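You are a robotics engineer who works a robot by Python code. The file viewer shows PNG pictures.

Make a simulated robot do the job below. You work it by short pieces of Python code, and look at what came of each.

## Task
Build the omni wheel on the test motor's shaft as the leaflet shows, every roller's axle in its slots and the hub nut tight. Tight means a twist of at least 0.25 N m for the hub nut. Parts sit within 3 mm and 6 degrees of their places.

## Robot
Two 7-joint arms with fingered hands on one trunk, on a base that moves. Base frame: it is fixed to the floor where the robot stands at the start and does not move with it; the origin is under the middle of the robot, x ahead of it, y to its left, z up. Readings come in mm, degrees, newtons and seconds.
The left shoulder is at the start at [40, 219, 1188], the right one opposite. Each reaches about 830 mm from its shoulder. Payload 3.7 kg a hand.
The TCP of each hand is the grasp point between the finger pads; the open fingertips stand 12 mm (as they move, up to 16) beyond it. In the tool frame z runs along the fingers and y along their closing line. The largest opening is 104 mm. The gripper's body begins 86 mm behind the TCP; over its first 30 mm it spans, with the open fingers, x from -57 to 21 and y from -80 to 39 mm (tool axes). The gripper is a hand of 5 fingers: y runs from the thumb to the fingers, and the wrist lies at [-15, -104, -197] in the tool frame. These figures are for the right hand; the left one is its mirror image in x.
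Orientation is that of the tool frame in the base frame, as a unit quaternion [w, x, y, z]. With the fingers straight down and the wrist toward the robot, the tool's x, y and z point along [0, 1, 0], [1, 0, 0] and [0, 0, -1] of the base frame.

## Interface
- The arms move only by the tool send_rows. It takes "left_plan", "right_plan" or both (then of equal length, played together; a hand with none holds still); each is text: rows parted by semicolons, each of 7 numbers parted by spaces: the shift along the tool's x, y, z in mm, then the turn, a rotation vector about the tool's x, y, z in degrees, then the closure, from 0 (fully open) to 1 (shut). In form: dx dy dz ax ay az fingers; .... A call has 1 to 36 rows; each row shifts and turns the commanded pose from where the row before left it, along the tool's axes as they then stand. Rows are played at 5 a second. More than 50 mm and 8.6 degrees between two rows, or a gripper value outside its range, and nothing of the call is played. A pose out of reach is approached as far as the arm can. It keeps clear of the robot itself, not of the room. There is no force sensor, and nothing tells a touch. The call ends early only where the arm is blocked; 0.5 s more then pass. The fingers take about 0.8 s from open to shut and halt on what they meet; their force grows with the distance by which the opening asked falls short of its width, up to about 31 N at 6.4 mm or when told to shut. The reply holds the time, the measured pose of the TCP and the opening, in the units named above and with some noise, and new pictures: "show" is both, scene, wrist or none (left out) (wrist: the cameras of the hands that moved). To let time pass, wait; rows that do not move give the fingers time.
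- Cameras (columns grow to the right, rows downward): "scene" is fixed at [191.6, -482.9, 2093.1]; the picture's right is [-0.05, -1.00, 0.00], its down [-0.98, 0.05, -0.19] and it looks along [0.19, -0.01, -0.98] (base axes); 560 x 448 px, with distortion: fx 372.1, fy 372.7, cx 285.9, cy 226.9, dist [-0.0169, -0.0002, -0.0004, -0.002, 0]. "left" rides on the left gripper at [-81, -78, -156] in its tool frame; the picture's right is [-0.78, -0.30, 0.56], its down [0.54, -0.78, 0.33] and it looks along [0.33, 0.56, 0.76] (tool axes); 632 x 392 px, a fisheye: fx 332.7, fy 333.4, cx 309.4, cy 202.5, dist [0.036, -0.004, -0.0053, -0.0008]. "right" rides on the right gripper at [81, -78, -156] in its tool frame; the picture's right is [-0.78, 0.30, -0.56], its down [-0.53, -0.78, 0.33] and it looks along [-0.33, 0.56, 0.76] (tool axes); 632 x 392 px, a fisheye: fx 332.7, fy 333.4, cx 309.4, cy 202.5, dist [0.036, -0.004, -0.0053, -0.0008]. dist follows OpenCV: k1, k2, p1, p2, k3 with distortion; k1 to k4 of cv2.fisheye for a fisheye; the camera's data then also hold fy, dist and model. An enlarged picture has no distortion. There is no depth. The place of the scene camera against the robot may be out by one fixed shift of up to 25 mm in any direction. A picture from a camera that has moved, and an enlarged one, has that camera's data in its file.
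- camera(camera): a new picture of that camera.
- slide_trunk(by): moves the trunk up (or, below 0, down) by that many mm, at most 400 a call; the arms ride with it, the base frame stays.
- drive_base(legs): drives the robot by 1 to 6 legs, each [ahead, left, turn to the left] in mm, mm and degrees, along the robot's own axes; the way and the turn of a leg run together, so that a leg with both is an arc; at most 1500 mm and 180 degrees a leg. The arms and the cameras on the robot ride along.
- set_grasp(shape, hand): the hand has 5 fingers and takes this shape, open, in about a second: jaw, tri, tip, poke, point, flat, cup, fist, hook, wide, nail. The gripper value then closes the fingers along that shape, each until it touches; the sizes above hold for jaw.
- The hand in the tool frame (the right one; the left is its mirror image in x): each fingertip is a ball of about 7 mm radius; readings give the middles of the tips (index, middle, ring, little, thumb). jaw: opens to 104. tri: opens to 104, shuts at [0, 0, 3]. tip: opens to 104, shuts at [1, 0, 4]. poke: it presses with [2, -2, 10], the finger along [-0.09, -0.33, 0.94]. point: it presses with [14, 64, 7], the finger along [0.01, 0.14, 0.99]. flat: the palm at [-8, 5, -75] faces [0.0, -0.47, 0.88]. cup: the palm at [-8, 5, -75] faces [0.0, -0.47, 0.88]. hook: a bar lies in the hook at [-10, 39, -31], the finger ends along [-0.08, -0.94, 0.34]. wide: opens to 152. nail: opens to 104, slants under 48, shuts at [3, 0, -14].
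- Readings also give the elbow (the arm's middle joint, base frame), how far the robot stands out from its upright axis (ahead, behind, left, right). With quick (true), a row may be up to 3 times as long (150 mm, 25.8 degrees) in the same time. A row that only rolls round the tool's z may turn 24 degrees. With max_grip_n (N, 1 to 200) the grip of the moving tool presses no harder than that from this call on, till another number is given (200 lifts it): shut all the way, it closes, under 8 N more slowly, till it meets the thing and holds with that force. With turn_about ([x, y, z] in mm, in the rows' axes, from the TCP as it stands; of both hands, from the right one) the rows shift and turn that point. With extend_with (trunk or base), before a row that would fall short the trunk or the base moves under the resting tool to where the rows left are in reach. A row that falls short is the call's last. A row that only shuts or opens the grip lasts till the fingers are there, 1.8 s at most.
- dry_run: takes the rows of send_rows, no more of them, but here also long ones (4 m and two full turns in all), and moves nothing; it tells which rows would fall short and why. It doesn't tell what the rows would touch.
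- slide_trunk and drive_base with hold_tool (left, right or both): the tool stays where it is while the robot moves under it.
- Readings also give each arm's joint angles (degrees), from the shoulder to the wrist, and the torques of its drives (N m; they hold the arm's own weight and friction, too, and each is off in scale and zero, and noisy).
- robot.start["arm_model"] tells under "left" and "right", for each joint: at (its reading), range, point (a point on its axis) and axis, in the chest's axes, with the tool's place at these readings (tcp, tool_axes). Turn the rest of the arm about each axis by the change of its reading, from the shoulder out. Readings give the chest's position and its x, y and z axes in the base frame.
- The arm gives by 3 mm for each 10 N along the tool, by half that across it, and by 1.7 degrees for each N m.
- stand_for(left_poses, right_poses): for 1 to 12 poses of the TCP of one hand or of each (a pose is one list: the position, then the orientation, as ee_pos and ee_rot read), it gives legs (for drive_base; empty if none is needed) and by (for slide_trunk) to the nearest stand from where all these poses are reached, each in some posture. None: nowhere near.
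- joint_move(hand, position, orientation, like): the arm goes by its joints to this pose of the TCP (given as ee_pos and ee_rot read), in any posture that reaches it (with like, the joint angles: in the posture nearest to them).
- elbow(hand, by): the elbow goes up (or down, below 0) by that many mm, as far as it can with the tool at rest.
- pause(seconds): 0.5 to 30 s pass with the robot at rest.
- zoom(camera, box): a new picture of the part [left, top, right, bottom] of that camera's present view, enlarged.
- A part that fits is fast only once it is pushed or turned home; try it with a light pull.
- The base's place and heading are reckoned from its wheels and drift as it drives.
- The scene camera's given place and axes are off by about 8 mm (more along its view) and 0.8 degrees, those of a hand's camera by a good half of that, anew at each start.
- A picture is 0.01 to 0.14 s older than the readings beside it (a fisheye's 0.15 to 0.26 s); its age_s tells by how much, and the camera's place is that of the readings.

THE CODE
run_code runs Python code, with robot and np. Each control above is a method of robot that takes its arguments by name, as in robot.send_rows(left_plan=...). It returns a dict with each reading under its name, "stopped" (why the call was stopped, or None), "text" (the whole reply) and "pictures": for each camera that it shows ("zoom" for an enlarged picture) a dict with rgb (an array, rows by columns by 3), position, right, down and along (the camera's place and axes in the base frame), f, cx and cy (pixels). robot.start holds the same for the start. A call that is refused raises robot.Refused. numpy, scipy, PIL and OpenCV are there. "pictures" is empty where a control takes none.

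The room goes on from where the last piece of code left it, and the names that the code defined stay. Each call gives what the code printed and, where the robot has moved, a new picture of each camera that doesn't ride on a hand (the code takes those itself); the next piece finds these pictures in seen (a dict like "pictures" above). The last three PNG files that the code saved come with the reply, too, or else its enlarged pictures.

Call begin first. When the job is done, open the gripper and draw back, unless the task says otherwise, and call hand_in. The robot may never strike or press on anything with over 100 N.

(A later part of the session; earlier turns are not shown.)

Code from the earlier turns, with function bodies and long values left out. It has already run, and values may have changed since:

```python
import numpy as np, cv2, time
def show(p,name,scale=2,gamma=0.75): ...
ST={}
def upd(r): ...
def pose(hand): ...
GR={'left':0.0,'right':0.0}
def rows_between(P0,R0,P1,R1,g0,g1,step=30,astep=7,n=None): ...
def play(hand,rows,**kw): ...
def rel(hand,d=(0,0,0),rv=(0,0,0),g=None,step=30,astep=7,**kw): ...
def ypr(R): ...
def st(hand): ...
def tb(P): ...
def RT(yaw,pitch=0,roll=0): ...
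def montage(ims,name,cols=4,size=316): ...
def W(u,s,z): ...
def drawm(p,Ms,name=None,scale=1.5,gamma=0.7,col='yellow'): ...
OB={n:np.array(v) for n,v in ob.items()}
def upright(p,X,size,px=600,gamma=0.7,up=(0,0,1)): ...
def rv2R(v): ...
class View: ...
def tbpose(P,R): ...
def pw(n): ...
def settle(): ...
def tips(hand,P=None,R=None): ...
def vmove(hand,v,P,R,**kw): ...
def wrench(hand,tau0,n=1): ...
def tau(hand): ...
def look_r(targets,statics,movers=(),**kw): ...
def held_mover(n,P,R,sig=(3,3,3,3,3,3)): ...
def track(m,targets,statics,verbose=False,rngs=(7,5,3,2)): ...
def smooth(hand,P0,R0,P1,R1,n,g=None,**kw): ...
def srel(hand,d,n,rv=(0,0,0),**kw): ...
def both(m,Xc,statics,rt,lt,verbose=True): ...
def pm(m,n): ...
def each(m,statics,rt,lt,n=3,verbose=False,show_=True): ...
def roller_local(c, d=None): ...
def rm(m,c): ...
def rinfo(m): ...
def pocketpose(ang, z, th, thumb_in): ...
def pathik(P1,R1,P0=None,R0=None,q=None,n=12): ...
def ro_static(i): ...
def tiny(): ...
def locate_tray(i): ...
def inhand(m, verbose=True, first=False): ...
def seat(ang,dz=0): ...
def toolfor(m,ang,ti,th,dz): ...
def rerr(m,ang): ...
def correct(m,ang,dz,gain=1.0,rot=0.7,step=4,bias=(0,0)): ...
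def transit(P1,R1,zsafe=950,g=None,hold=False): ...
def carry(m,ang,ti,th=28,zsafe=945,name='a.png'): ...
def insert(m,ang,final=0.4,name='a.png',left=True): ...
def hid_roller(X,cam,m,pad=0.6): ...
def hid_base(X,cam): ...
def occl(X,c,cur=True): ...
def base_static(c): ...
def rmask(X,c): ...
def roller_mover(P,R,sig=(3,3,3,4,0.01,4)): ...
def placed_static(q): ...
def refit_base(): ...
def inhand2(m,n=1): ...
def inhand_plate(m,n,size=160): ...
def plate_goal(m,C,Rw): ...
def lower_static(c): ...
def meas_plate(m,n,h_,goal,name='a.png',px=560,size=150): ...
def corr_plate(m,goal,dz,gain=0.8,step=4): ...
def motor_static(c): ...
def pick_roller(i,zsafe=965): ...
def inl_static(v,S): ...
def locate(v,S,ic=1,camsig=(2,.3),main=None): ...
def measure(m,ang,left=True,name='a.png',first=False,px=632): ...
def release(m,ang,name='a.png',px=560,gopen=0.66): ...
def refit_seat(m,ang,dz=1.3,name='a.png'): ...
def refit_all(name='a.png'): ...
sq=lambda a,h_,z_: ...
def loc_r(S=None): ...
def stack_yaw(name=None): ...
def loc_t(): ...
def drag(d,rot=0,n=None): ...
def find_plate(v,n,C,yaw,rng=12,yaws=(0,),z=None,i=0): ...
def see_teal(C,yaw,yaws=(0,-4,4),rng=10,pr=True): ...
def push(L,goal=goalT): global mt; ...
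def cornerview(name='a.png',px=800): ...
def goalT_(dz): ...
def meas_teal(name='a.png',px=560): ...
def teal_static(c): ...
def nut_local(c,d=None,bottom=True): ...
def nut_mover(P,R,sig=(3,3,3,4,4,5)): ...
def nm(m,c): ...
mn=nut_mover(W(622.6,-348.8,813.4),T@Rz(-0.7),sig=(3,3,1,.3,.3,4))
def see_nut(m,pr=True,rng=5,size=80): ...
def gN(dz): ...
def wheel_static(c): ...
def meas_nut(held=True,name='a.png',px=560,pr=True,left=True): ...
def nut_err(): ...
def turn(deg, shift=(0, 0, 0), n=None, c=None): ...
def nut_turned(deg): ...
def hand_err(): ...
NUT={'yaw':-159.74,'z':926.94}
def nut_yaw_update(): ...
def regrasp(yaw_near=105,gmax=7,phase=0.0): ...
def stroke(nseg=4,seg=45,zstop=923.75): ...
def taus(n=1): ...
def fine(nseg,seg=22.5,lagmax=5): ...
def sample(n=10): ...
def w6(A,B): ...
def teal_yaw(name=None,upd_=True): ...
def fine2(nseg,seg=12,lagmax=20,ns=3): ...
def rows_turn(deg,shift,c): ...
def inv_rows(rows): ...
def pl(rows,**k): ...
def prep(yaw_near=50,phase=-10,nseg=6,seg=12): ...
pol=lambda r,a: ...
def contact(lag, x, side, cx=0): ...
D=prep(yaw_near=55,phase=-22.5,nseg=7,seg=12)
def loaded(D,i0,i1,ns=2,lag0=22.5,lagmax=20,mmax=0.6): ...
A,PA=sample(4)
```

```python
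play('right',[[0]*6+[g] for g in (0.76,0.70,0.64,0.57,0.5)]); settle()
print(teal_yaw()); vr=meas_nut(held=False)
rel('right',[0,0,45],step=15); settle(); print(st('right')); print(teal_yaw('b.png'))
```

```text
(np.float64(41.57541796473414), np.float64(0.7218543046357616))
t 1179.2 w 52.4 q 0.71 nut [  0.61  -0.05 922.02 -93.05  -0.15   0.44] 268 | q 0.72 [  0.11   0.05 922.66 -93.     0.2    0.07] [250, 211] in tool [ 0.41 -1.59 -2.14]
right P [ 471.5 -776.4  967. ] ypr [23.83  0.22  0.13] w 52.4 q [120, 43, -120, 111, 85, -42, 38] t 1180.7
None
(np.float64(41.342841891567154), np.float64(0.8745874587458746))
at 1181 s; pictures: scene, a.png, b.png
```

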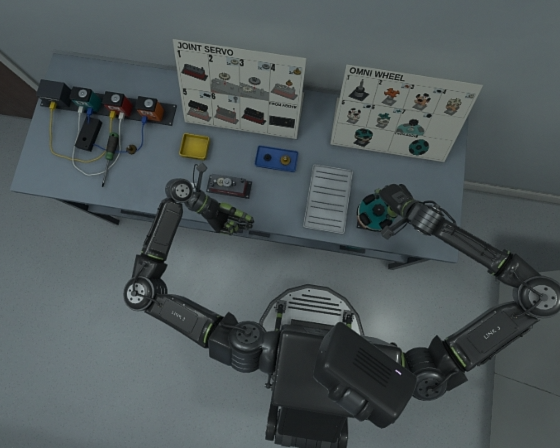

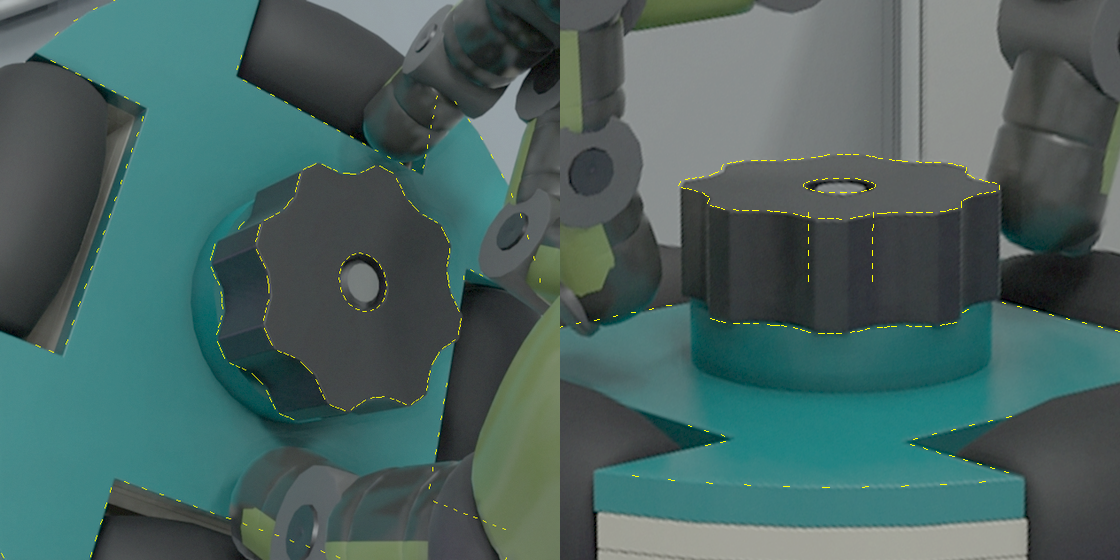

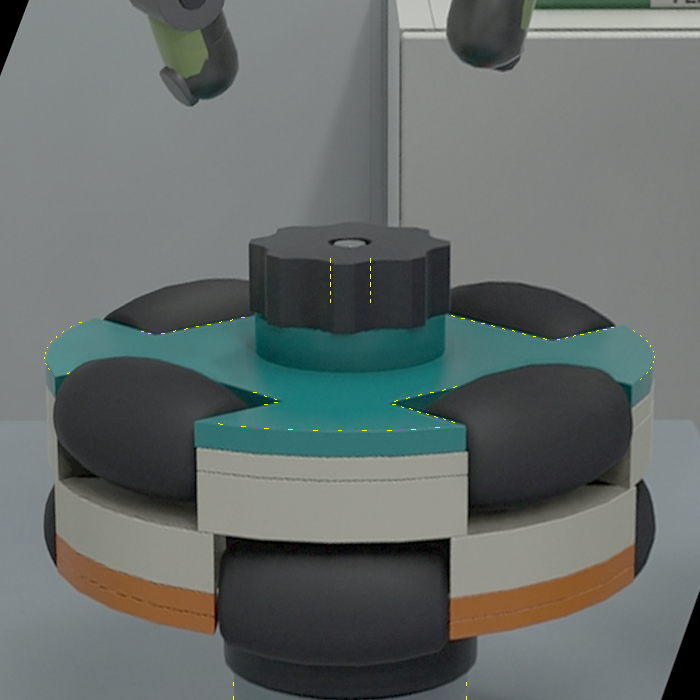

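```python
rel('right',[0,0,25],step=15)
r=robot.set_grasp(shape='wide',hand='right'); upd(r); GR['right']=0.0
print(ST['right_width'],ST['right_fingertips'])
for g in (0.1,0.2,0.25,0.03):
    play('right',[[0]*6+[g]]*2); settle(); print(g,ST['right_width'],ST['right_fingertips'])
P,R=pose('right'); play('right',rows_between(P,R,P,RT(-15.7),GR['right'],GR['right'])); settle(); print(st('right'))
vl=View('left',[(mn['P']+[0,0,30],260)]); vr=View('right',[(W(*OB['teal'][:3]),240)])
montage([drawm(upright(vl.pic(0),mn['P']+[0,0,30],260,700),[],None,1,0.55),drawm(vr.pic(0),[teal_static(vr.pos())],None,1,0.55)],'a.png',2,700)
```

```text
149.1 [[6.1, 81.0, -12.8], [-10.5, 81.3, -11.9], [-29.1, 77.2, -12.1], [-46.9, 68.8, -28.3], [-1.1, -83.1, -12.8]]
0.1 137.5 [[6.5, 75.3, -7.7], [-11.4, 74.4, -7.4], [-28.1, 76.1, -9.5], [-43.9, 72.5, -32.0], [0.2, -76.1, -8.7]]
0.2 119.7 [[6.0, 67.3, -1.9], [-11.0, 67.8, -0.9], [-26.6, 67.4, -4.9], [-43.0, 65.7, -25.1], [-0.1, -68.2, -2.9]]
0.25 113.0 [[6.5, 62.6, 0.1], [-11.3, 63.9, 1.1], [-26.3, 64.8, -3.0], [-42.8, 61.7, -21.8], [-0.2, -64.7, -0.5]]
0.03 147.3 [[6.0, 79.7, -11.6], [-11.1, 80.4, -11.1], [-26.9, 80.7, -15.1], [-45.6, 76.3, -35.6], [0.3, -80.9, -13.7]]
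right P [ 473.1 -776.8  991. ] ypr [-15.94   0.21   0.3 ] w 147.3 q [127, 32, -122, 114, 75, -64, 90] t 1191.7
None
at 1192 s; pictures: scene, a.png
```

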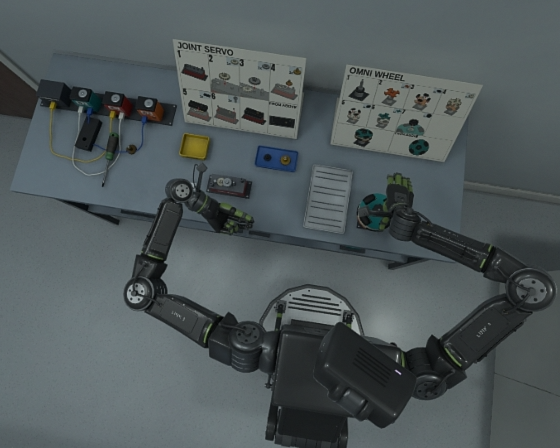

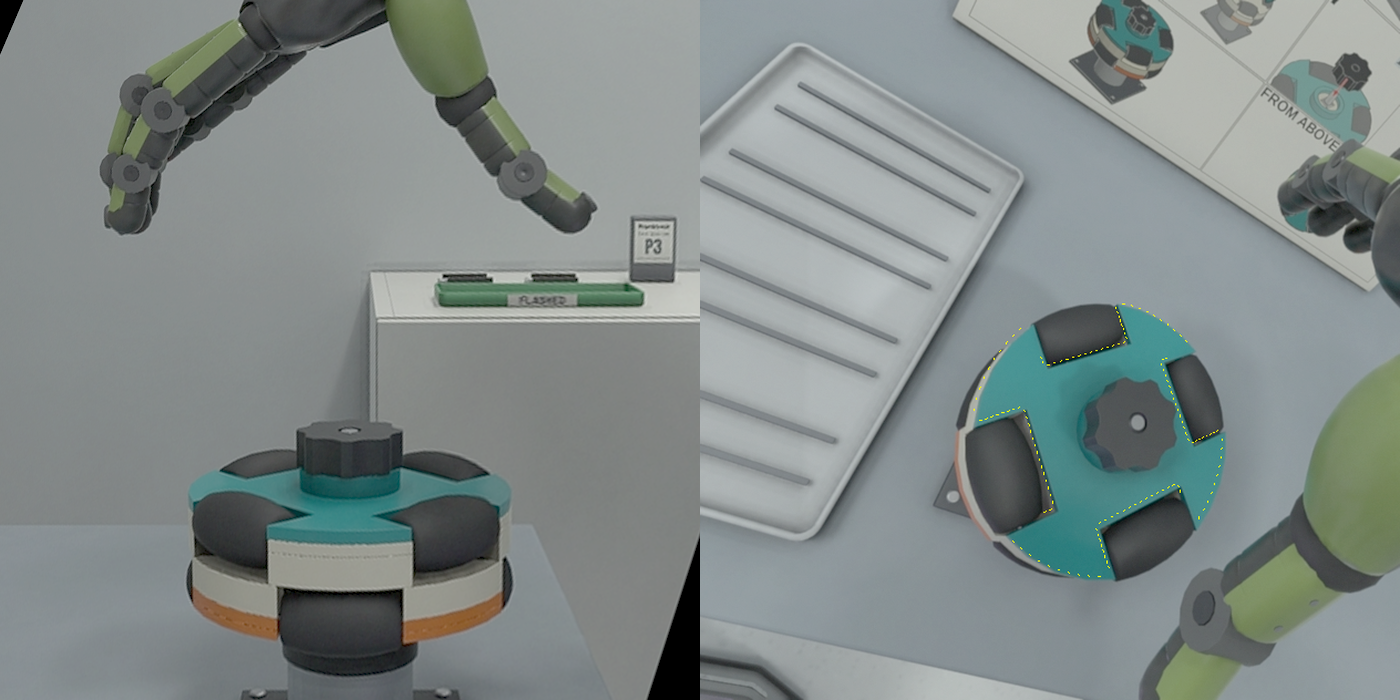

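```python
want=np.array([-5.0,0.0,-(922.7-894.5)]); CC=np.array([-5.0,0,0])
vr=meas_nut(held=False,name=None,left=False); e=hand_err(); print(e)
Pt,Rt=mn['tool']; play('right',rows_between(Pt,Rt,Pt+e+[0,0,30],RT(-15.7),GR['right'],GR['right'])); settle()
vr=meas_nut(held=False,name=None,left=False); e=hand_err(); print(e)
t0=taus(3).mean(0)
rel('right',e,step=10); settle()
vr=meas_nut(held=False,name=None,left=True); print(hand_err(),wrench('right',t0),teal_yaw())
vl=View('left',[(mn['P']+[0,0,-10],220)]); vr=View('right',[(W(*OB['teal'][:3]),220)])
montage([drawm(upright(vl.pic(0),mn['P']+[0,0,-10],220,700),[],None,1,0.55),drawm(vr.pic(0),[],None,1,0.55)],'a.png',2,700)
```

```text
t 1191.7 w 147.3 q 0.85 nut [  0.36  -0.24 921.82 -93.29  -0.36   0.14] 275 in tool [-0.54 -1.94 68.99]
[ -0.47   5.64 -97.18]
t 1193.3 w 147.4 q 0.79 nut [  0.54  -0.48 921.79 -93.21  -0.65   0.63] 268 in tool [-5.49  1.22  1.38]
[  0.99  -0.25 -29.57]
t 1195.7 w 147.4 q 0.63 nut [  0.66  -0.65 921.8  -93.35  -0.87   0.42] 221 | q 0.81 [  0.13  -0.01 922.67 -93.23  -0.04   0.02] [188, 238] in tool [ -5.15   0.45 -30.09]
[ 0.73 -0.    1.9 ] [ 1.62  0.38 -2.14] (np.float64(41.309132151286086), np.float64(0.8417721518987342))
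at 1196 s; pictures: scene, a.png
```

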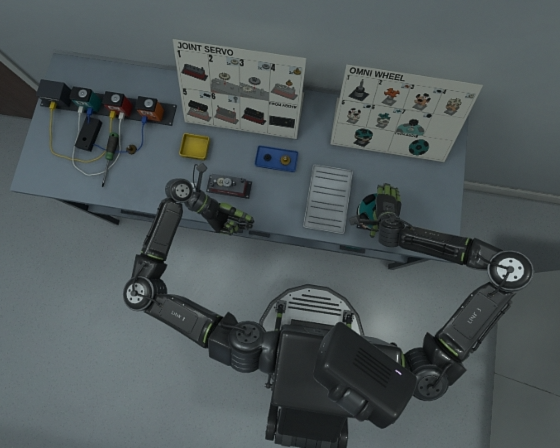

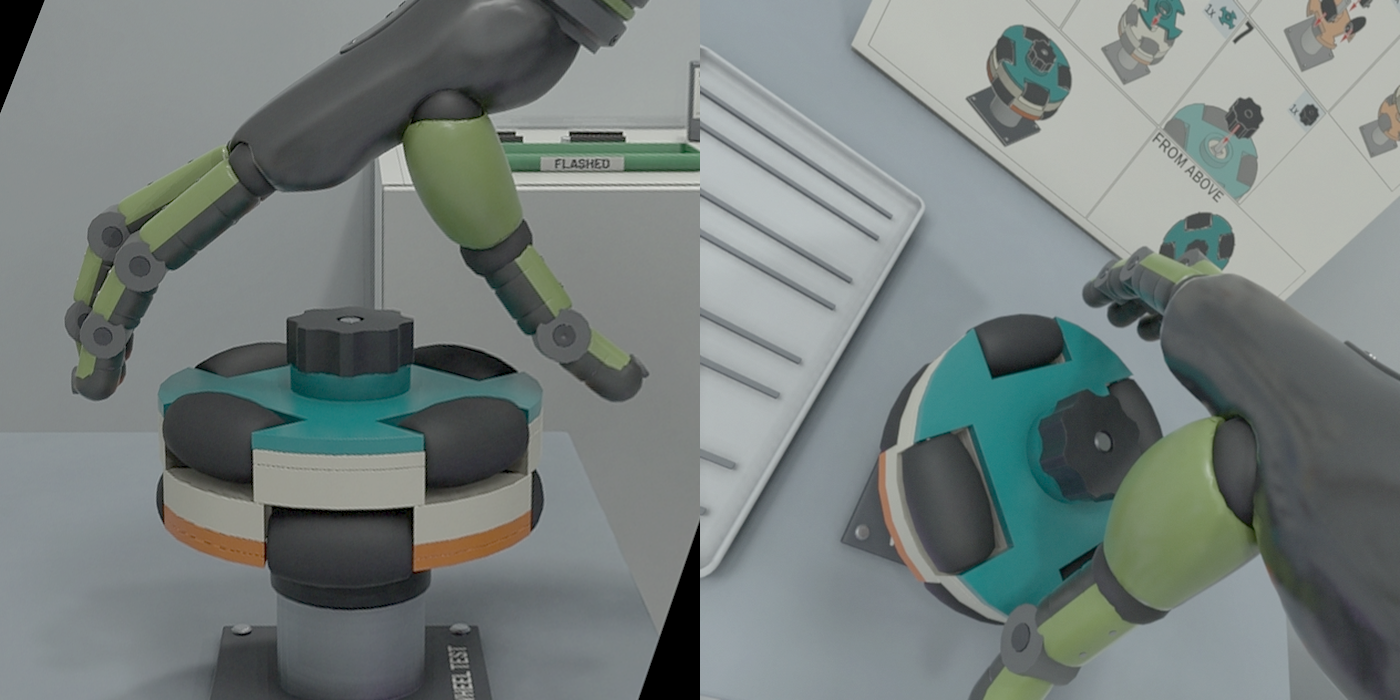

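```python
rel('right',[0.7,0,1.0]); pre=rows_turn(3,[0,0,0],CC); pl(pre+inv_rows(pre)); settle()
B,PB=sample(5)
play('right',[[0]*6+[g] for g in (0.08,0.12,0.15,0.18,0.22,0.3,0.4,0.4)],max_grip_n=18); settle()
A,PA=sample(4); w6(A,B); print(PA.mean(0)-PB.mean(0),ST['right_width'],ST['right_fingertips'])
def look2():
    vl=View('left',[(mn['P']+[0,0,-20],190)]); vr=View('right',[(W(*OB['teal'][:3]),200)])
    montage([drawm(upright(vl.pic(0),mn['P']+[0,0,-20],190,700),[],None,1,0.55),drawm(vr.pic(0),[],None,1,0.55)],'a.png',2,700)
print(teal_yaw()); look2()
```

```text
STOPPED: stopped (right hand): the arm was blocked; the commanded pose is now the measured one
dtau [ 1.   -0.8   1.4  -1.33 -0.68  0.46  0.03] F by hand [3.98 1.76 0.35] M by hand [-0.03 -0.    0.12] sd Mz 0.103
[ 0.15 -0.93  2.79 -0.06  0.3   0.51] 52.1 [[5.7, 39.4, 5.5], [-10.6, 46.1, 4.1], [-28.5, 53.5, -0.1], [-42.5, 52.5, -16.7], [1.4, -27.4, 5.7]]
(np.float64(43.742464781639235), np.float64(0.7120253164556962))
at 1207 s; pictures: scene, a.png
```

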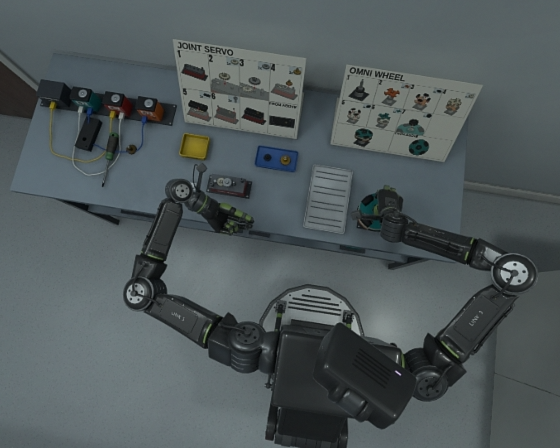

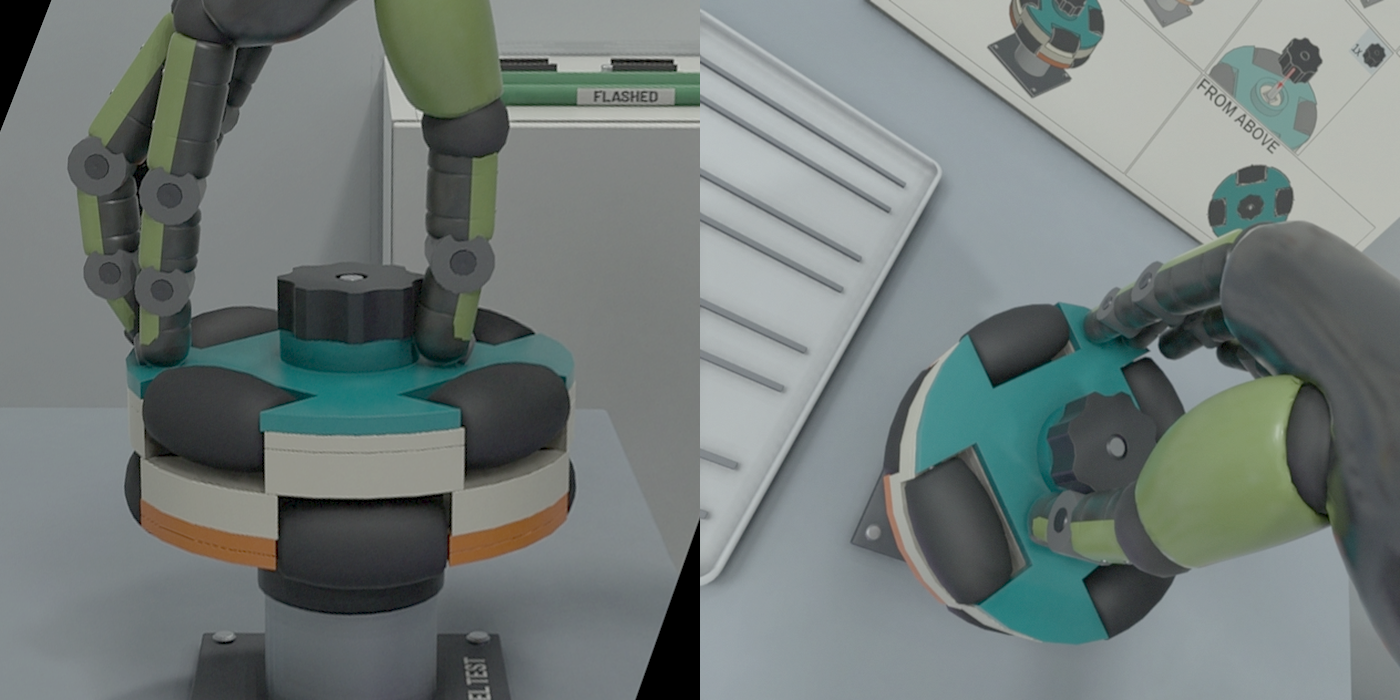

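```python
print(st('right'),PB.mean(0),B.mean(0),A.mean(0), GR)
play('right',[[0,0,-3,0,0,0,0.45],[0,0,-4,0,0,0,0.4],[0,0,-8,0,0,0,0.35],[0,0,-12,0,0,0,0.3],[0,0,-12,0,0,0,0.25]]); settle()
print(st('right'),ST['right_fingertips'])
print(teal_yaw()); want=np.array([-5.0,0.0,-(922.7-894.5)]); vr=meas_nut(held=False,name=None); look2()
```

```text
right P [ 478.6 -771.2  914.9] ypr [-15.84   0.87   0.94] w 52.1 q [115, 30, -123, 113, 63, -62, 98] t 1206.7
None [ 472.   -772.1   895.28  -15.85   -0.21   -0.3 ] [17.28 -0.43  8.48 -1.99 -0.84 -0.25  0.2 ] [18.28 -1.23  9.88 -3.32 -1.52  0.2   0.23] {'left': 0.85, 'right': 0.4}
right P [ 477.1 -772.4  947.4] ypr [-15.68   1.46   0.53] w 111.7 q [118, 32, -121, 113, 68, -64, 93] t 1208.7
None [[6.1, 60.1, 1.9], [-10.6, 63.7, 1.0], [-28.3, 64.2, -2.4], [-42.7, 61.3, -21.6], [-0.1, -63.9, -1.1]]
(np.float64(47.53710113574566), np.float64(0.8513931888544891))
t 1208.7 w 111.7 q 0.79 nut [  0.03  -0.52 921.77 -86.86  -0.35   0.25] 278 | q 0.80 [ -0.25  -0.05 922.69 -86.73   0.08   0.11] [258, 253] in tool [-6.38 -5.05 22.72]
at 1209 s; pictures: scene, a.png
```

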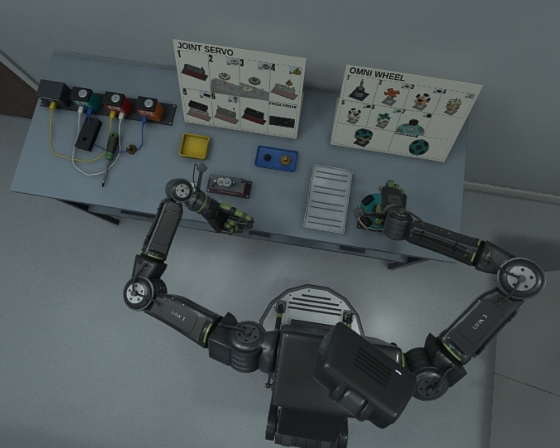

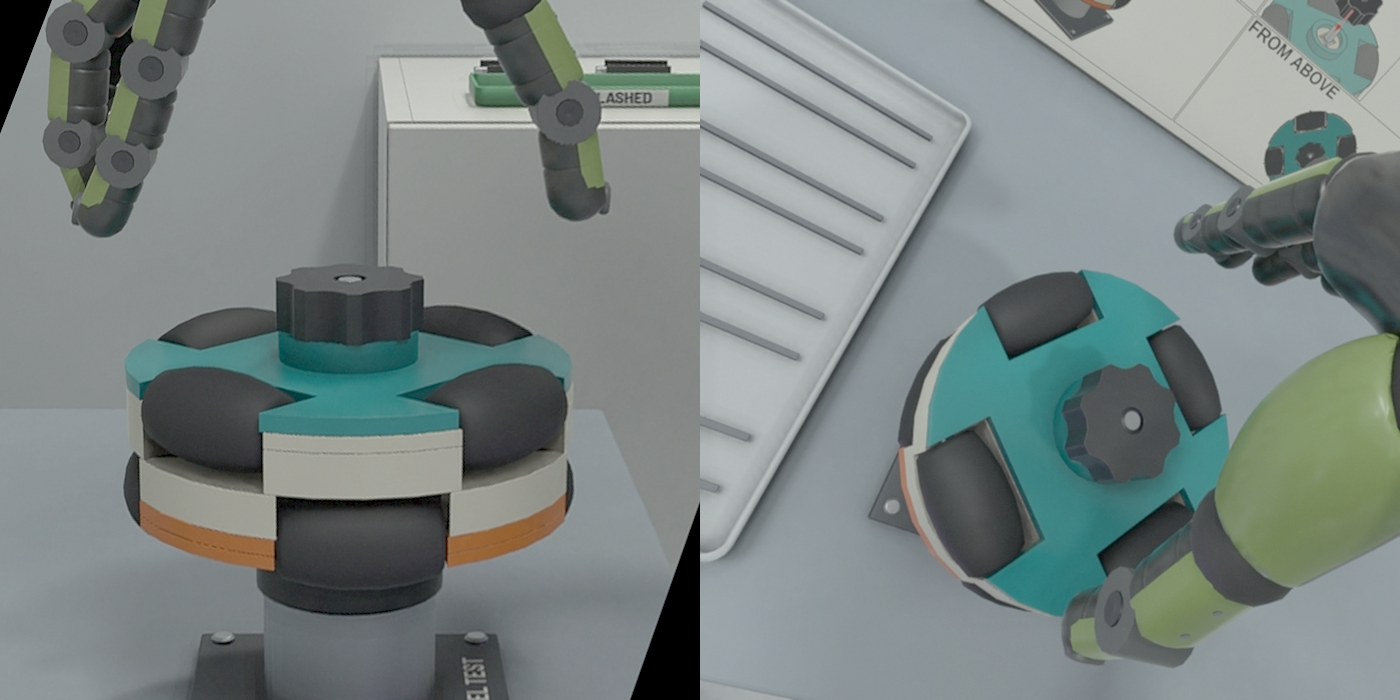

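```python
NUT['yaw']=-1524.9
P,R=pose('right'); play('right',rows_between(P,R,P+[-5,-3,25],RT(-15.7),GR['right'],GR['right']))
r=robot.set_grasp(shape='tip',hand='right'); upd(r); GR['right']=0.0
play('right',[[0]*6+[g] for g in (0.2,0.4,0.5,0.5)]); settle()
want=np.array([0.0,-0.6,-2.3]); CC=np.array([0.0,-0.6,0])
vr=meas_nut(held=False,name=None,left=False); e=hand_err(); print(e)
Pt,Rt=mn['tool']; play('right',rows_between(Pt,Rt,Pt+e+[0,0,16],RT(15),GR['right'],GR['right'])); settle()
vr=meas_nut(held=False,name=None,left=False); e=hand_err(); print(e)
rel('right',[e[0],e[1],0]); rel('right',[0,0,e[2]+1],step=8); settle()
D=prep(yaw_near=55,phase=-22.5,nseg=6,seg=6)
```

```text
t 1214.0 w 51.0 q 0.77 nut [ -0.04  -0.43 921.85 -86.92  -0.3    0.23] 282 in tool [-1.77 -2.47 49.35]
[ -1.34  -0.68 -51.66]
t 1215.9 w 51.1 q 0.77 nut [  0.26  -0.28 921.82 -87.01  -0.21   0.51] 260 in tool [-2.14 -0.16 13.97]
[  1.2   -1.36 -16.28]
start [58.79  0.09  0.26] [ 0.43 -0.78 -2.39]
0 [52.54  0.14  0.09] [ 0.23 -1.7  -2.24] [17.36 -1.17  9.97 -1.65 -0.21  0.7   0.21]
1 [46.62  0.35  0.13] [ 0.89 -1.59 -2.27] [17.17 -1.45  9.84 -1.62 -0.24  0.73  0.22]
2 [40.71  0.04 -0.2 ] [ 0.6  -1.38 -2.31] [17.02 -1.59  9.57 -1.9  -0.33  0.74  0.21]
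3 [34.76 -0.05  0.23] [ 0.1  -1.14 -1.84] [16.85 -1.92  9.65 -2.08 -0.41  0.67  0.22]
4 [28.88  0.06  0.2 ] [ 0.11 -1.59 -1.92] [16.62 -1.64  9.54 -1.98 -0.48  0.62  0.17]
5 [22.53 -0.19 -0.06] [ 0.45 -2.26 -2.39] [16.77 -1.35  9.6  -1.75 -0.56  0.51  0.22]
t 1246.8 w 51.1 q 0.69 nut [  0.42   0.27 921.82 -87.03   0.28   0.46] 264 | q 0.78 [ -0.17   0.02 922.71 -86.83   0.11   0.14] [243, 174] in tool [ 0.65 -0.89 -2.53]
back [ 473.5  -776.8   921.75   59.26    0.08   -0.14] [ 471.7  -776.4   921.     59.15    0.2     0.3 ]
at 1248 s; pictures: scene, a.png
```

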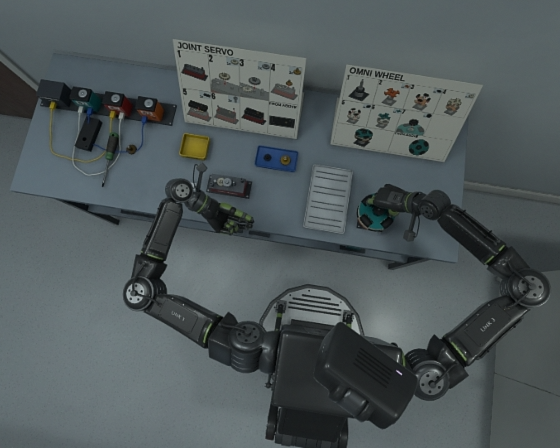

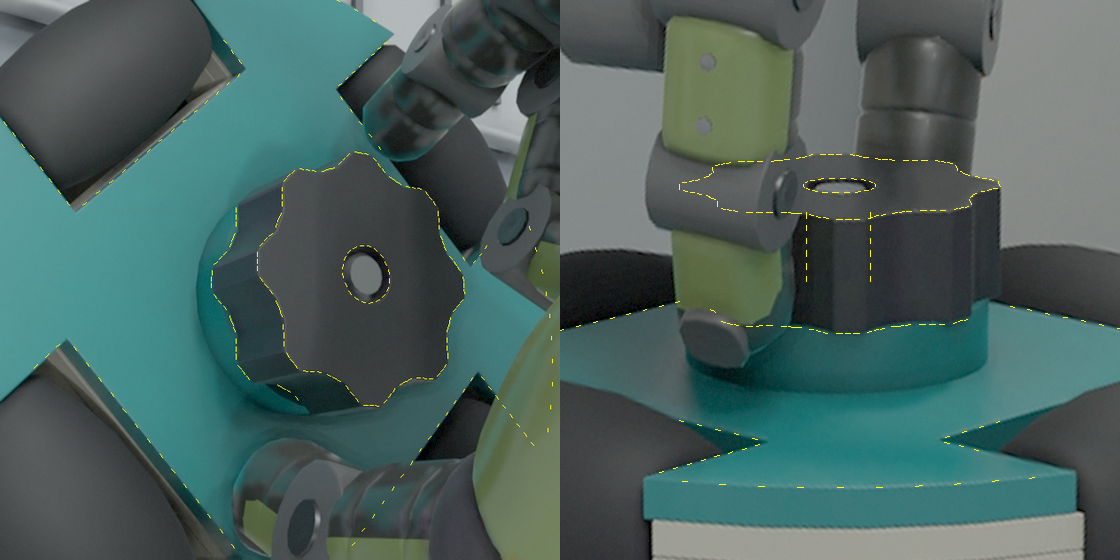

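```python
print(teal_yaw())
play('right',[[0]*6+[g] for g in (0.58,0.63,0.68,0.8,1.0)],max_grip_n=31); settle()
A,PA=sample(2); w6(A,D[0]['S'][0]); vr=meas_nut(held=False,name=None)
for i in range(1,5):
    loaded(D,i,i+1,lagmax=30,mmax=0.8)
    if OB['teal'][3]<44.8: break
```

```text
(np.float64(47.93372634060941), np.float64(0.8439490445859873))
dtau [-0.18 -1.1   0.11  0.63  0.12  0.04  0.05] F by hand [-0.24  1.69 -0.32] M by hand [-0.12 -0.   -0.04] sd Mz 0.059
t 1251.2 w 30.7 q 0.71 nut [  0.43   0.28 921.82 -86.67   0.45   0.53] 246 | q 0.82 [ -0.08   0.06 922.58 -86.55   0.18  -0.18] [239, 148] in tool [ 0.03 -0.65 -2.1 ]
1 w 29.3 hand 53.5 windup [0.36 0.51 0.72] teal 47.8 turned 0.1 total -1525 lag 5.3 z 922.68 in tool [-0.31 -0.86 -2.13] tips [1.1, 23.3, 3.7] [-2.3, -23.4, 1.9]
dtau [ 0.47  0.31  0.68 -1.05 -0.16  0.42  0.03] F by hand [ 2.22 -0.28  0.67] M by hand [ 0.04  0.03 -0.07] sd Mz 0.067
2 w 29.3 hand 47.9 windup [0.77 0.87 0.87] teal 47.5 turned 0.6 total -1526 lag 10.3 z 922.71 in tool [-0.78 -1.02 -2.32] tips [0.0, 22.1, 2.8] [-2.9, -22.7, 1.8]
dtau [ 0.33  1.31  0.48 -1.27 -0.16  0.29  0.15] F by hand [ 2.05 -0.72  0.24] M by hand [ 0.06  0.01 -0.24] sd Mz 0.077
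3 w 27.3 hand 41.3 windup [0.15 0.36 0.36] teal 47.0 turned 0.3 total -1526 lag 16.6 z 922.75 in tool [ 4.97 -1.5  -1.95] tips [0.1, 21.1, 2.6] [0.7, -22.7, 1.4]
dtau [-1.1  -2.98  1.47  3.37  1.15  0.2   0.44] F by hand [-4.51  6.75  0.51] M by hand [-0.14  0.   -0.18] sd Mz 0.09
4 w 27.4 hand 35.6 windup [0.59 0.59 0.59] teal 46.5 turned 0.5 total -1526 lag 21.8 z 922.75 in tool [ 4.71 -1.73 -1.95] tips [0.1, 21.1, 2.6] [-2.7, -22.1, 2.0]
dtau [-0.92 -2.99  1.17  3.41  1.04  0.4   0.46] F by hand [-4.67  6.8   0.39] M by hand [-0.27 -0.07 -0.36] sd Mz 0.061
at 1258 s; pictures: scene, a.png
```

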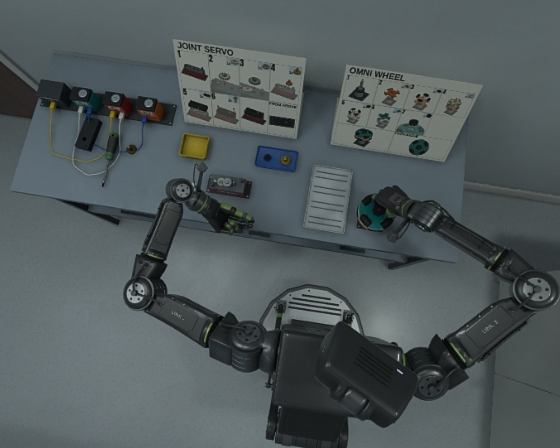

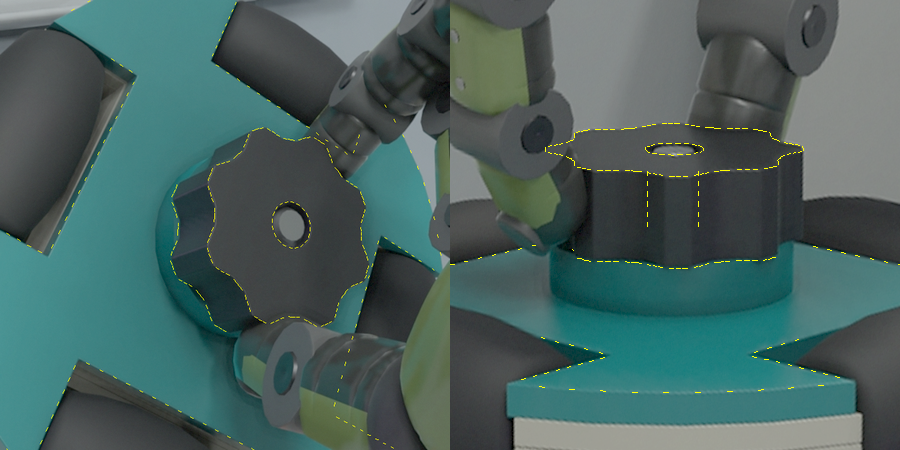

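```python
loaded(D,5,6,lagmax=40,mmax=0.8)
```

```text
5 w 26.6 hand 28.6 windup [ 0.37 -0.29 -0.3 ] teal 46.1 turned 0.3 total -1527 lag 28.5 z 922.70 in tool [ 9.89 -0.45 -2.87] tips [-0.8, 20.1, 3.3] [0.8, -20.2, 1.7]
dtau [-1.26 -5.97  2.96  4.72  1.36  1.62  0.6 ] F by hand [-2.15 12.55 -0.66] M by hand [-0.02  0.   -0.16] sd Mz 0.097
at 1259 s; pictures: scene, a.png
```

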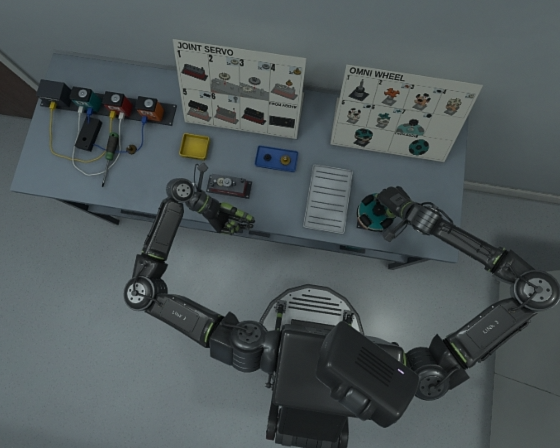

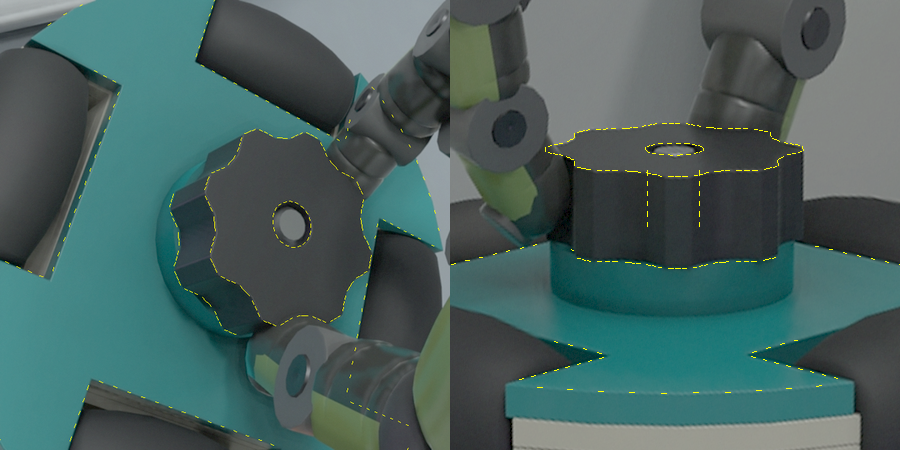

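```python
play('right',[[0]*6+[g] for g in (0.76,0.70,0.64,0.57,0.5)]); settle()
print(teal_yaw()); vr=meas_nut(held=False)
want=np.array([-0.5,-0.6,-2.8]); CC=np.array([-0.5,-0.6,0])
def prep2(yaw_near=55,phase=-22.5,steps=((20,3.2),(4,0.6),(3,0.3),(3,0),(3,0),(3,0))):
    vr=meas_nut(held=False,name=None,pr=False,left=False)
    y=tbpose(mn['P'],mn['R'])[3]-12+phase; y1=y+45*np.round((yaw_near-y)/45); y0=ypr(mn['tool'][1])[0]
    turn(-(y1-y0),n=int(np.ceil(abs(y1-y0)/14)),c=CC); settle()
    for i in range(3):
        vr=meas_nut(held=False,name=None,pr=False,left=(i>=1)); Pt,Rt=mn['tool']; e=hand_err(); R1=RT(y1)
        if i>=1 and np.linalg.norm(e)<0.6: break
        play('right',rows_between(Pt,Rt,Pt+e*[.9,.9,1],R1,GR['right'],GR['right'])); settle()
    pre=rows_turn(-6,[0,0,0],CC); pl(pre+inv_rows(pre)); settle()
    D=[dict(rows=[],S=sample(4))]; c=CC.copy()
    vr=meas_nut(held=False,name=None,pr=False,left=True); print('start',ypr(mn['tool'][1]),mn['rel'][0])
    for deg,dx in steps:
        n=int(np.ceil(deg/8)); rows=[]; dR=rv2R([0,0,deg/n])
        for k in range(n):
            c2=c-[dx/n,0,0]; rows.append(list(c-dR@c2)+[0,0,deg/n]); c=c2
        pl(rows); settle(); S=sample(4)
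        vr=meas_nut(held=False,name=None,pr=False,left=False); print(ypr(mn['tool'][1]),mn['rel'][0],S[0].mean(0))
        D.append(dict(rows=rows,S=S))
    back=inv_rows(sum([d['rows'] for d in D],[])); pl(back+pre+inv_rows(pre)); settle()
    vr=meas_nut(held=False,name='a.png',pr=True,left=True); print('back',sample(2)[1].mean(0),D[0]['S'][1].mean(0))
    return D
D=prep2()
```

```text
(np.float64(44.97656487251768), np.float64(0.3128834355828221))
t 1262.1 w 51.9 q 0.49 nut [  0.41  -0.15 921.87 -88.89   0.13   0.42] 270 | q 0.69 [ -0.24  -0.07 922.73 -88.97   0.26   0.07] [251, 239] in tool [ 0.42 -2.04 -2.45]
start [56.55  0.28  0.11] [-0.3  -0.87 -2.26]
[36.31  0.02  0.23] [-3.94 -1.23 -1.55] [16.8  -1.95  9.62 -1.9  -0.37  0.69  0.22]
[32.85  0.33  0.23] [-4.59 -0.8  -1.8 ] [16.92 -1.73  9.56 -1.83 -0.42  0.67  0.19]
[30.    0.34  0.15] [-4.61 -1.1  -1.78] [16.56 -1.84  9.58 -1.96 -0.47  0.62  0.19]
[26.46 -0.12 -0.27] [-4.88 -1.33 -1.68] [16.72 -1.77  9.58 -1.73 -0.52  0.56  0.21]
[23.58 -0.1  -0.16] [-4.66 -1.09 -1.56] [16.59 -1.69  9.53 -1.85 -0.55  0.48  0.19]
[20.4   0.07 -0.16] [-4.83 -1.24 -1.53] [16.5  -1.6   9.55 -1.85 -0.58  0.42  0.19]
t 1291.9 w 52.0 q 0.48 nut [  0.51   0.18 922.08 -88.95   0.38   0.32] 263 | q 0.72 [  0.01   0.01 922.76 -88.85   0.16   0.04] [251, 147] in tool [-0.23  0.25 -2.82]
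back [ 471.8  -776.8   921.3    56.76    0.11   -0.03] [ 472.4  -776.1   922.15   57.01    0.36    0.01]
at 1293 s; pictures: scene, a.png
```

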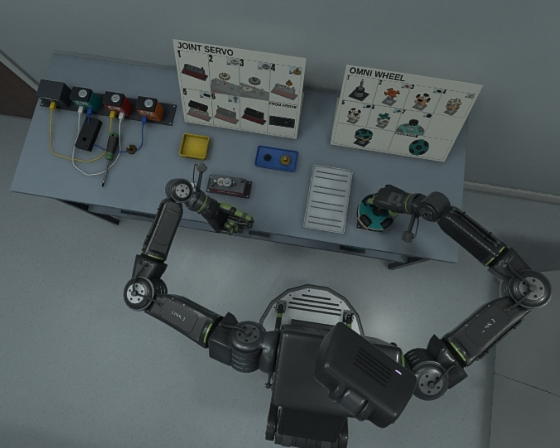

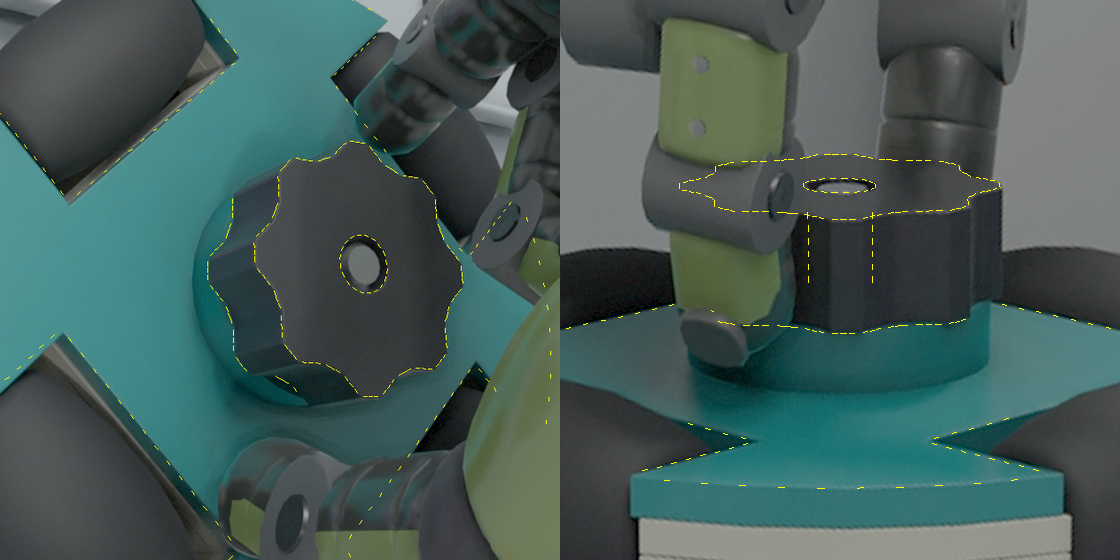

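```python
OB['teal'][3]=46.0; print(teal_yaw()); print(teal_yaw())
NUT['yaw']=-1531.2+(93.0+tbpose(mn['P'],mn['R'])[3]); print(NUT['yaw'])
play('right',[[0]*6+[g] for g in (0.58,0.63,0.68,0.8,1.0)],max_grip_n=31); settle()
for i in range(1,4):
    loaded(D,i,i+1,ns=1,lagmax=40,mmax=0.8)
    if OB['teal'][3]<44.9 or abs(mn['rel'][0][0])>7: break
```

```text
(np.float64(46.1592507368439), np.float64(0.8413173652694611))
(np.float64(46.17681774553616), np.float64(0.844311377245509))
-1527.0462098324183
1 w 29.5 hand 37.5 windup [0.51 0.67] teal 45.9 turned -0.1 total -1527 lag 19.3 z 922.67 in tool [-3.63 -0.35 -2.77] tips [2.9, 22.0, 2.7] [-7.9, -22.1, 2.2]
dtau [ 0.62  1.01  1.72 -0.47  0.18  0.3   0.22] F by hand [-0.43 -0.25  3.31] M by hand [ 0.13 -0.   -0.21] sd Mz 0.093
2 w 28.1 hand 34.0 windup [1.08 1.18] teal 45.5 turned 4.2 total -1531 lag 18.5 z 922.68 in tool [-4.26 -0.66 -2.95] tips [0.8, 21.5, 2.8] [-7.4, -23.1, 2.5]
dtau [-0.05 -1.08  0.17  0.12  0.31  0.17  0.43] F by hand [ 1.07  3.28 -1.14] M by hand [-0.15  0.04 -0.49] sd Mz 0.067
3 w 28.1 hand 31.6 windup [0.73 0.82] teal 46.7 turned 3.3 total -1534 lag 17.7 z 922.60 in tool [-4.55 -0.84 -2.77] tips [0.3, 21.9, 3.2] [-7.4, -23.1, 2.5]
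dtau [ 1.29 -0.56  1.05 -0.36  0.24  0.49  0.48] F by hand [0.85 2.17 1.98] M by hand [-0.02  0.01 -0.49] sd Mz 0.077
at 1299 s; pictures: scene, a.png
```

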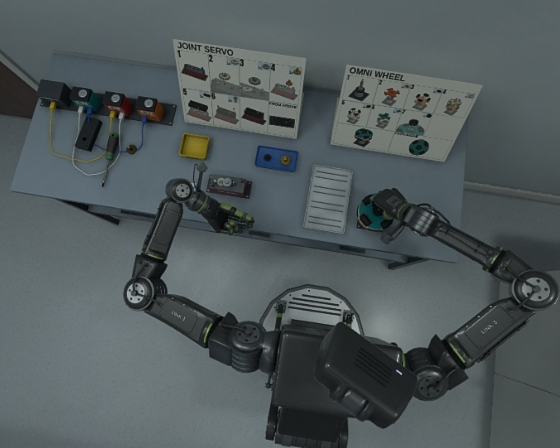

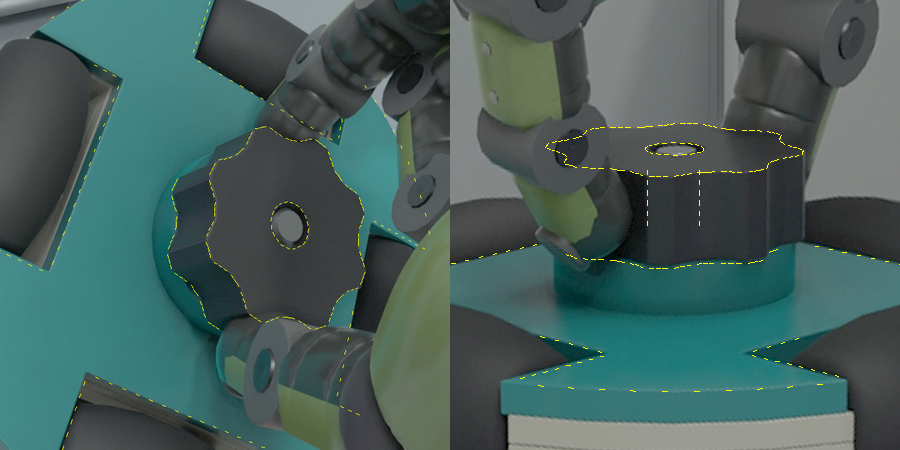

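```python
A,PA=sample(2)
play('right',[[0]*6+[g] for g in (0.76,0.70,0.64,0.57,0.5,0.45)]); settle()
B,PB=sample(5); w6(A,B); print('spring-back',PA.mean(0)-PB.mean(0))
OB['teal'][3]=45.0; print(teal_yaw()); vr=meas_nut(held=False,name=None)
rel('right',[0,0,60],step=15); settle(); print(st('right')); print(teal_yaw('b.png'))
vr=meas_nut(held=False,name='a.png')
```

```text
dtau [ 0.67 -0.44  1.5   0.04  0.36  0.43  0.47] F by hand [-0.08  2.58  2.18] M by hand [-0.06  0.04 -0.47] sd Mz 0.05
spring-back [0.2  0.45 0.6  1.03 0.16 0.04]
(np.float64(45.46801094733785), np.float64(0.6006191950464397))
t 1305.1 w 56.2 q 0.68 nut [  0.38  -0.1  921.85 -96.66  -0.22   0.51] 264 | q 0.67 [ -0.18  -0.05 922.52 -96.5    0.14   0.07] [240, 208] in tool [-4.41 -1.61 -2.46]
right P [ 468.6 -773.3  983.1] ypr [29.84 -0.16 -0.04] w 56.2 q [120, 44, -119, 110, 92, -42, 27] t 1306.9
None
(np.float64(44.426808192345504), np.float64(0.7507987220447284))
t 1306.9 w 56.2 q 0.81 nut [  0.12  -0.08 921.93 -97.56  -0.09   0.46] 266 | q 0.75 [ -0.26  -0.04 922.57 -97.48   0.15   0.23] [258, 198] in tool [-4.41 -0.42 58.36]
at 1307 s; pictures: scene, b.png, a.png
```

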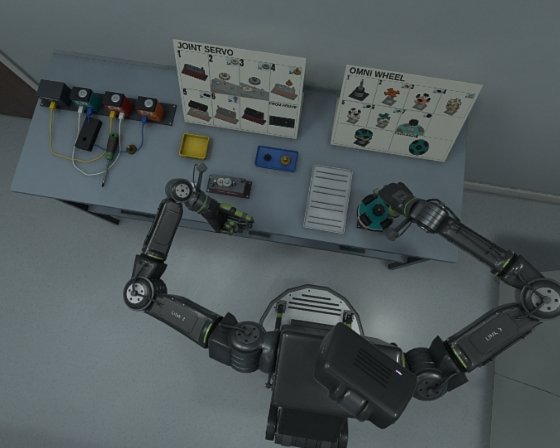

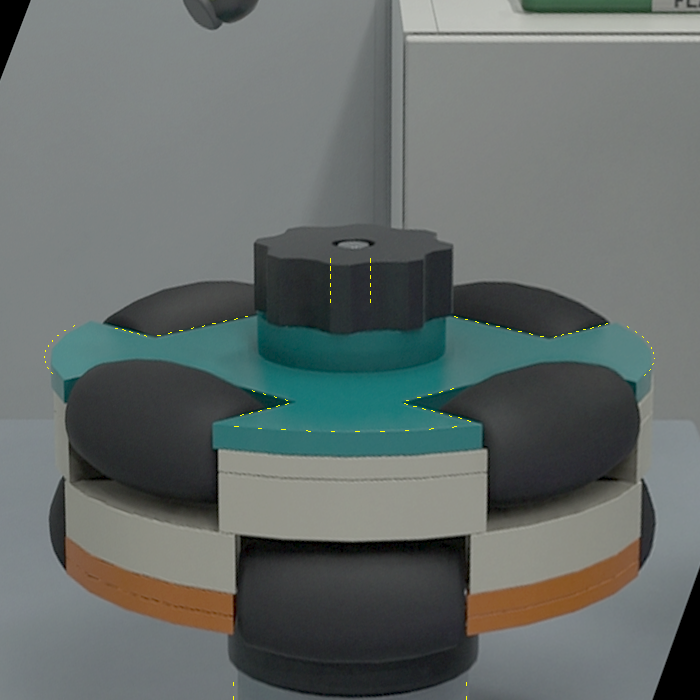

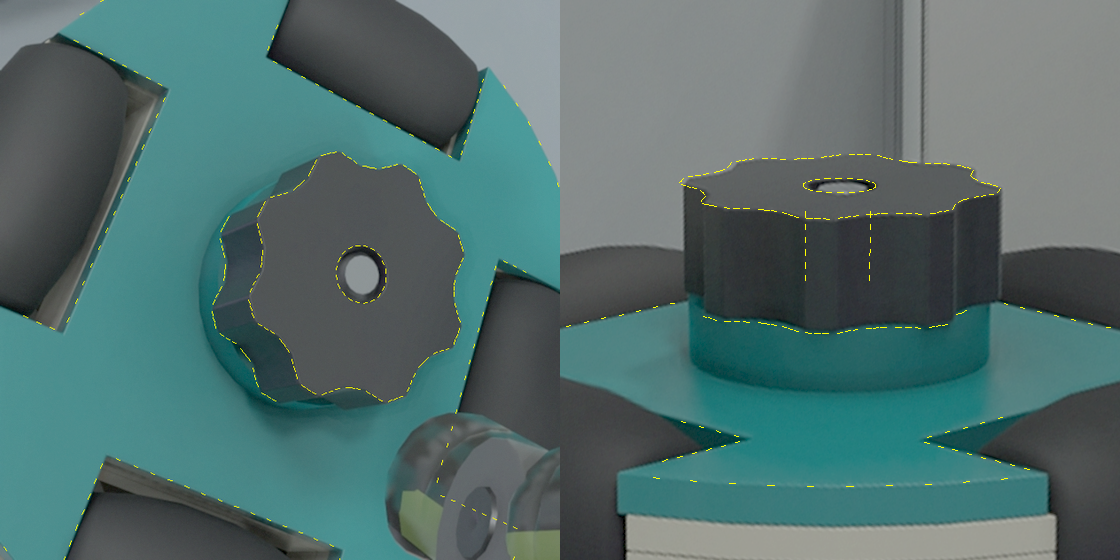

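```python
rel('right',[0,0,25],step=15)
transit(W(690,-745,1010),RT(-5,10,0),zsafe=1005); settle(); print(st('right'))
o=W(*OB['teal'][:3]); vr=View('right',[(o,160)]); q=locate(vr,[teal_static,motor_static],0); print(q, tb(vr.pos()))
p=robot.camera(camera='right')['pictures']['right']
ims=[drawm(vr.pic(0),[],None,1,0.5)]
vl=View('left',[(o-[0,0,12],150)]); ims.append(drawm(upright(vl.pic(0),o-[0,0,12],150,800),[],None,1,0.5))
montage(ims,'a.png',2,800); show(p,'b.png',1.6,0.7)
```

```text
right P [ 522.  -870.2 1011.3] ypr [-4.99 10.22 -0.28] w 56.2 q [125, 37, -125, 90, 100, -58, 42] t 1311.4
None
0.9276315789473685 [ 631.69 -664.63 1170.4 ]
at 1311 s; pictures: scene, a.png, b.png
```

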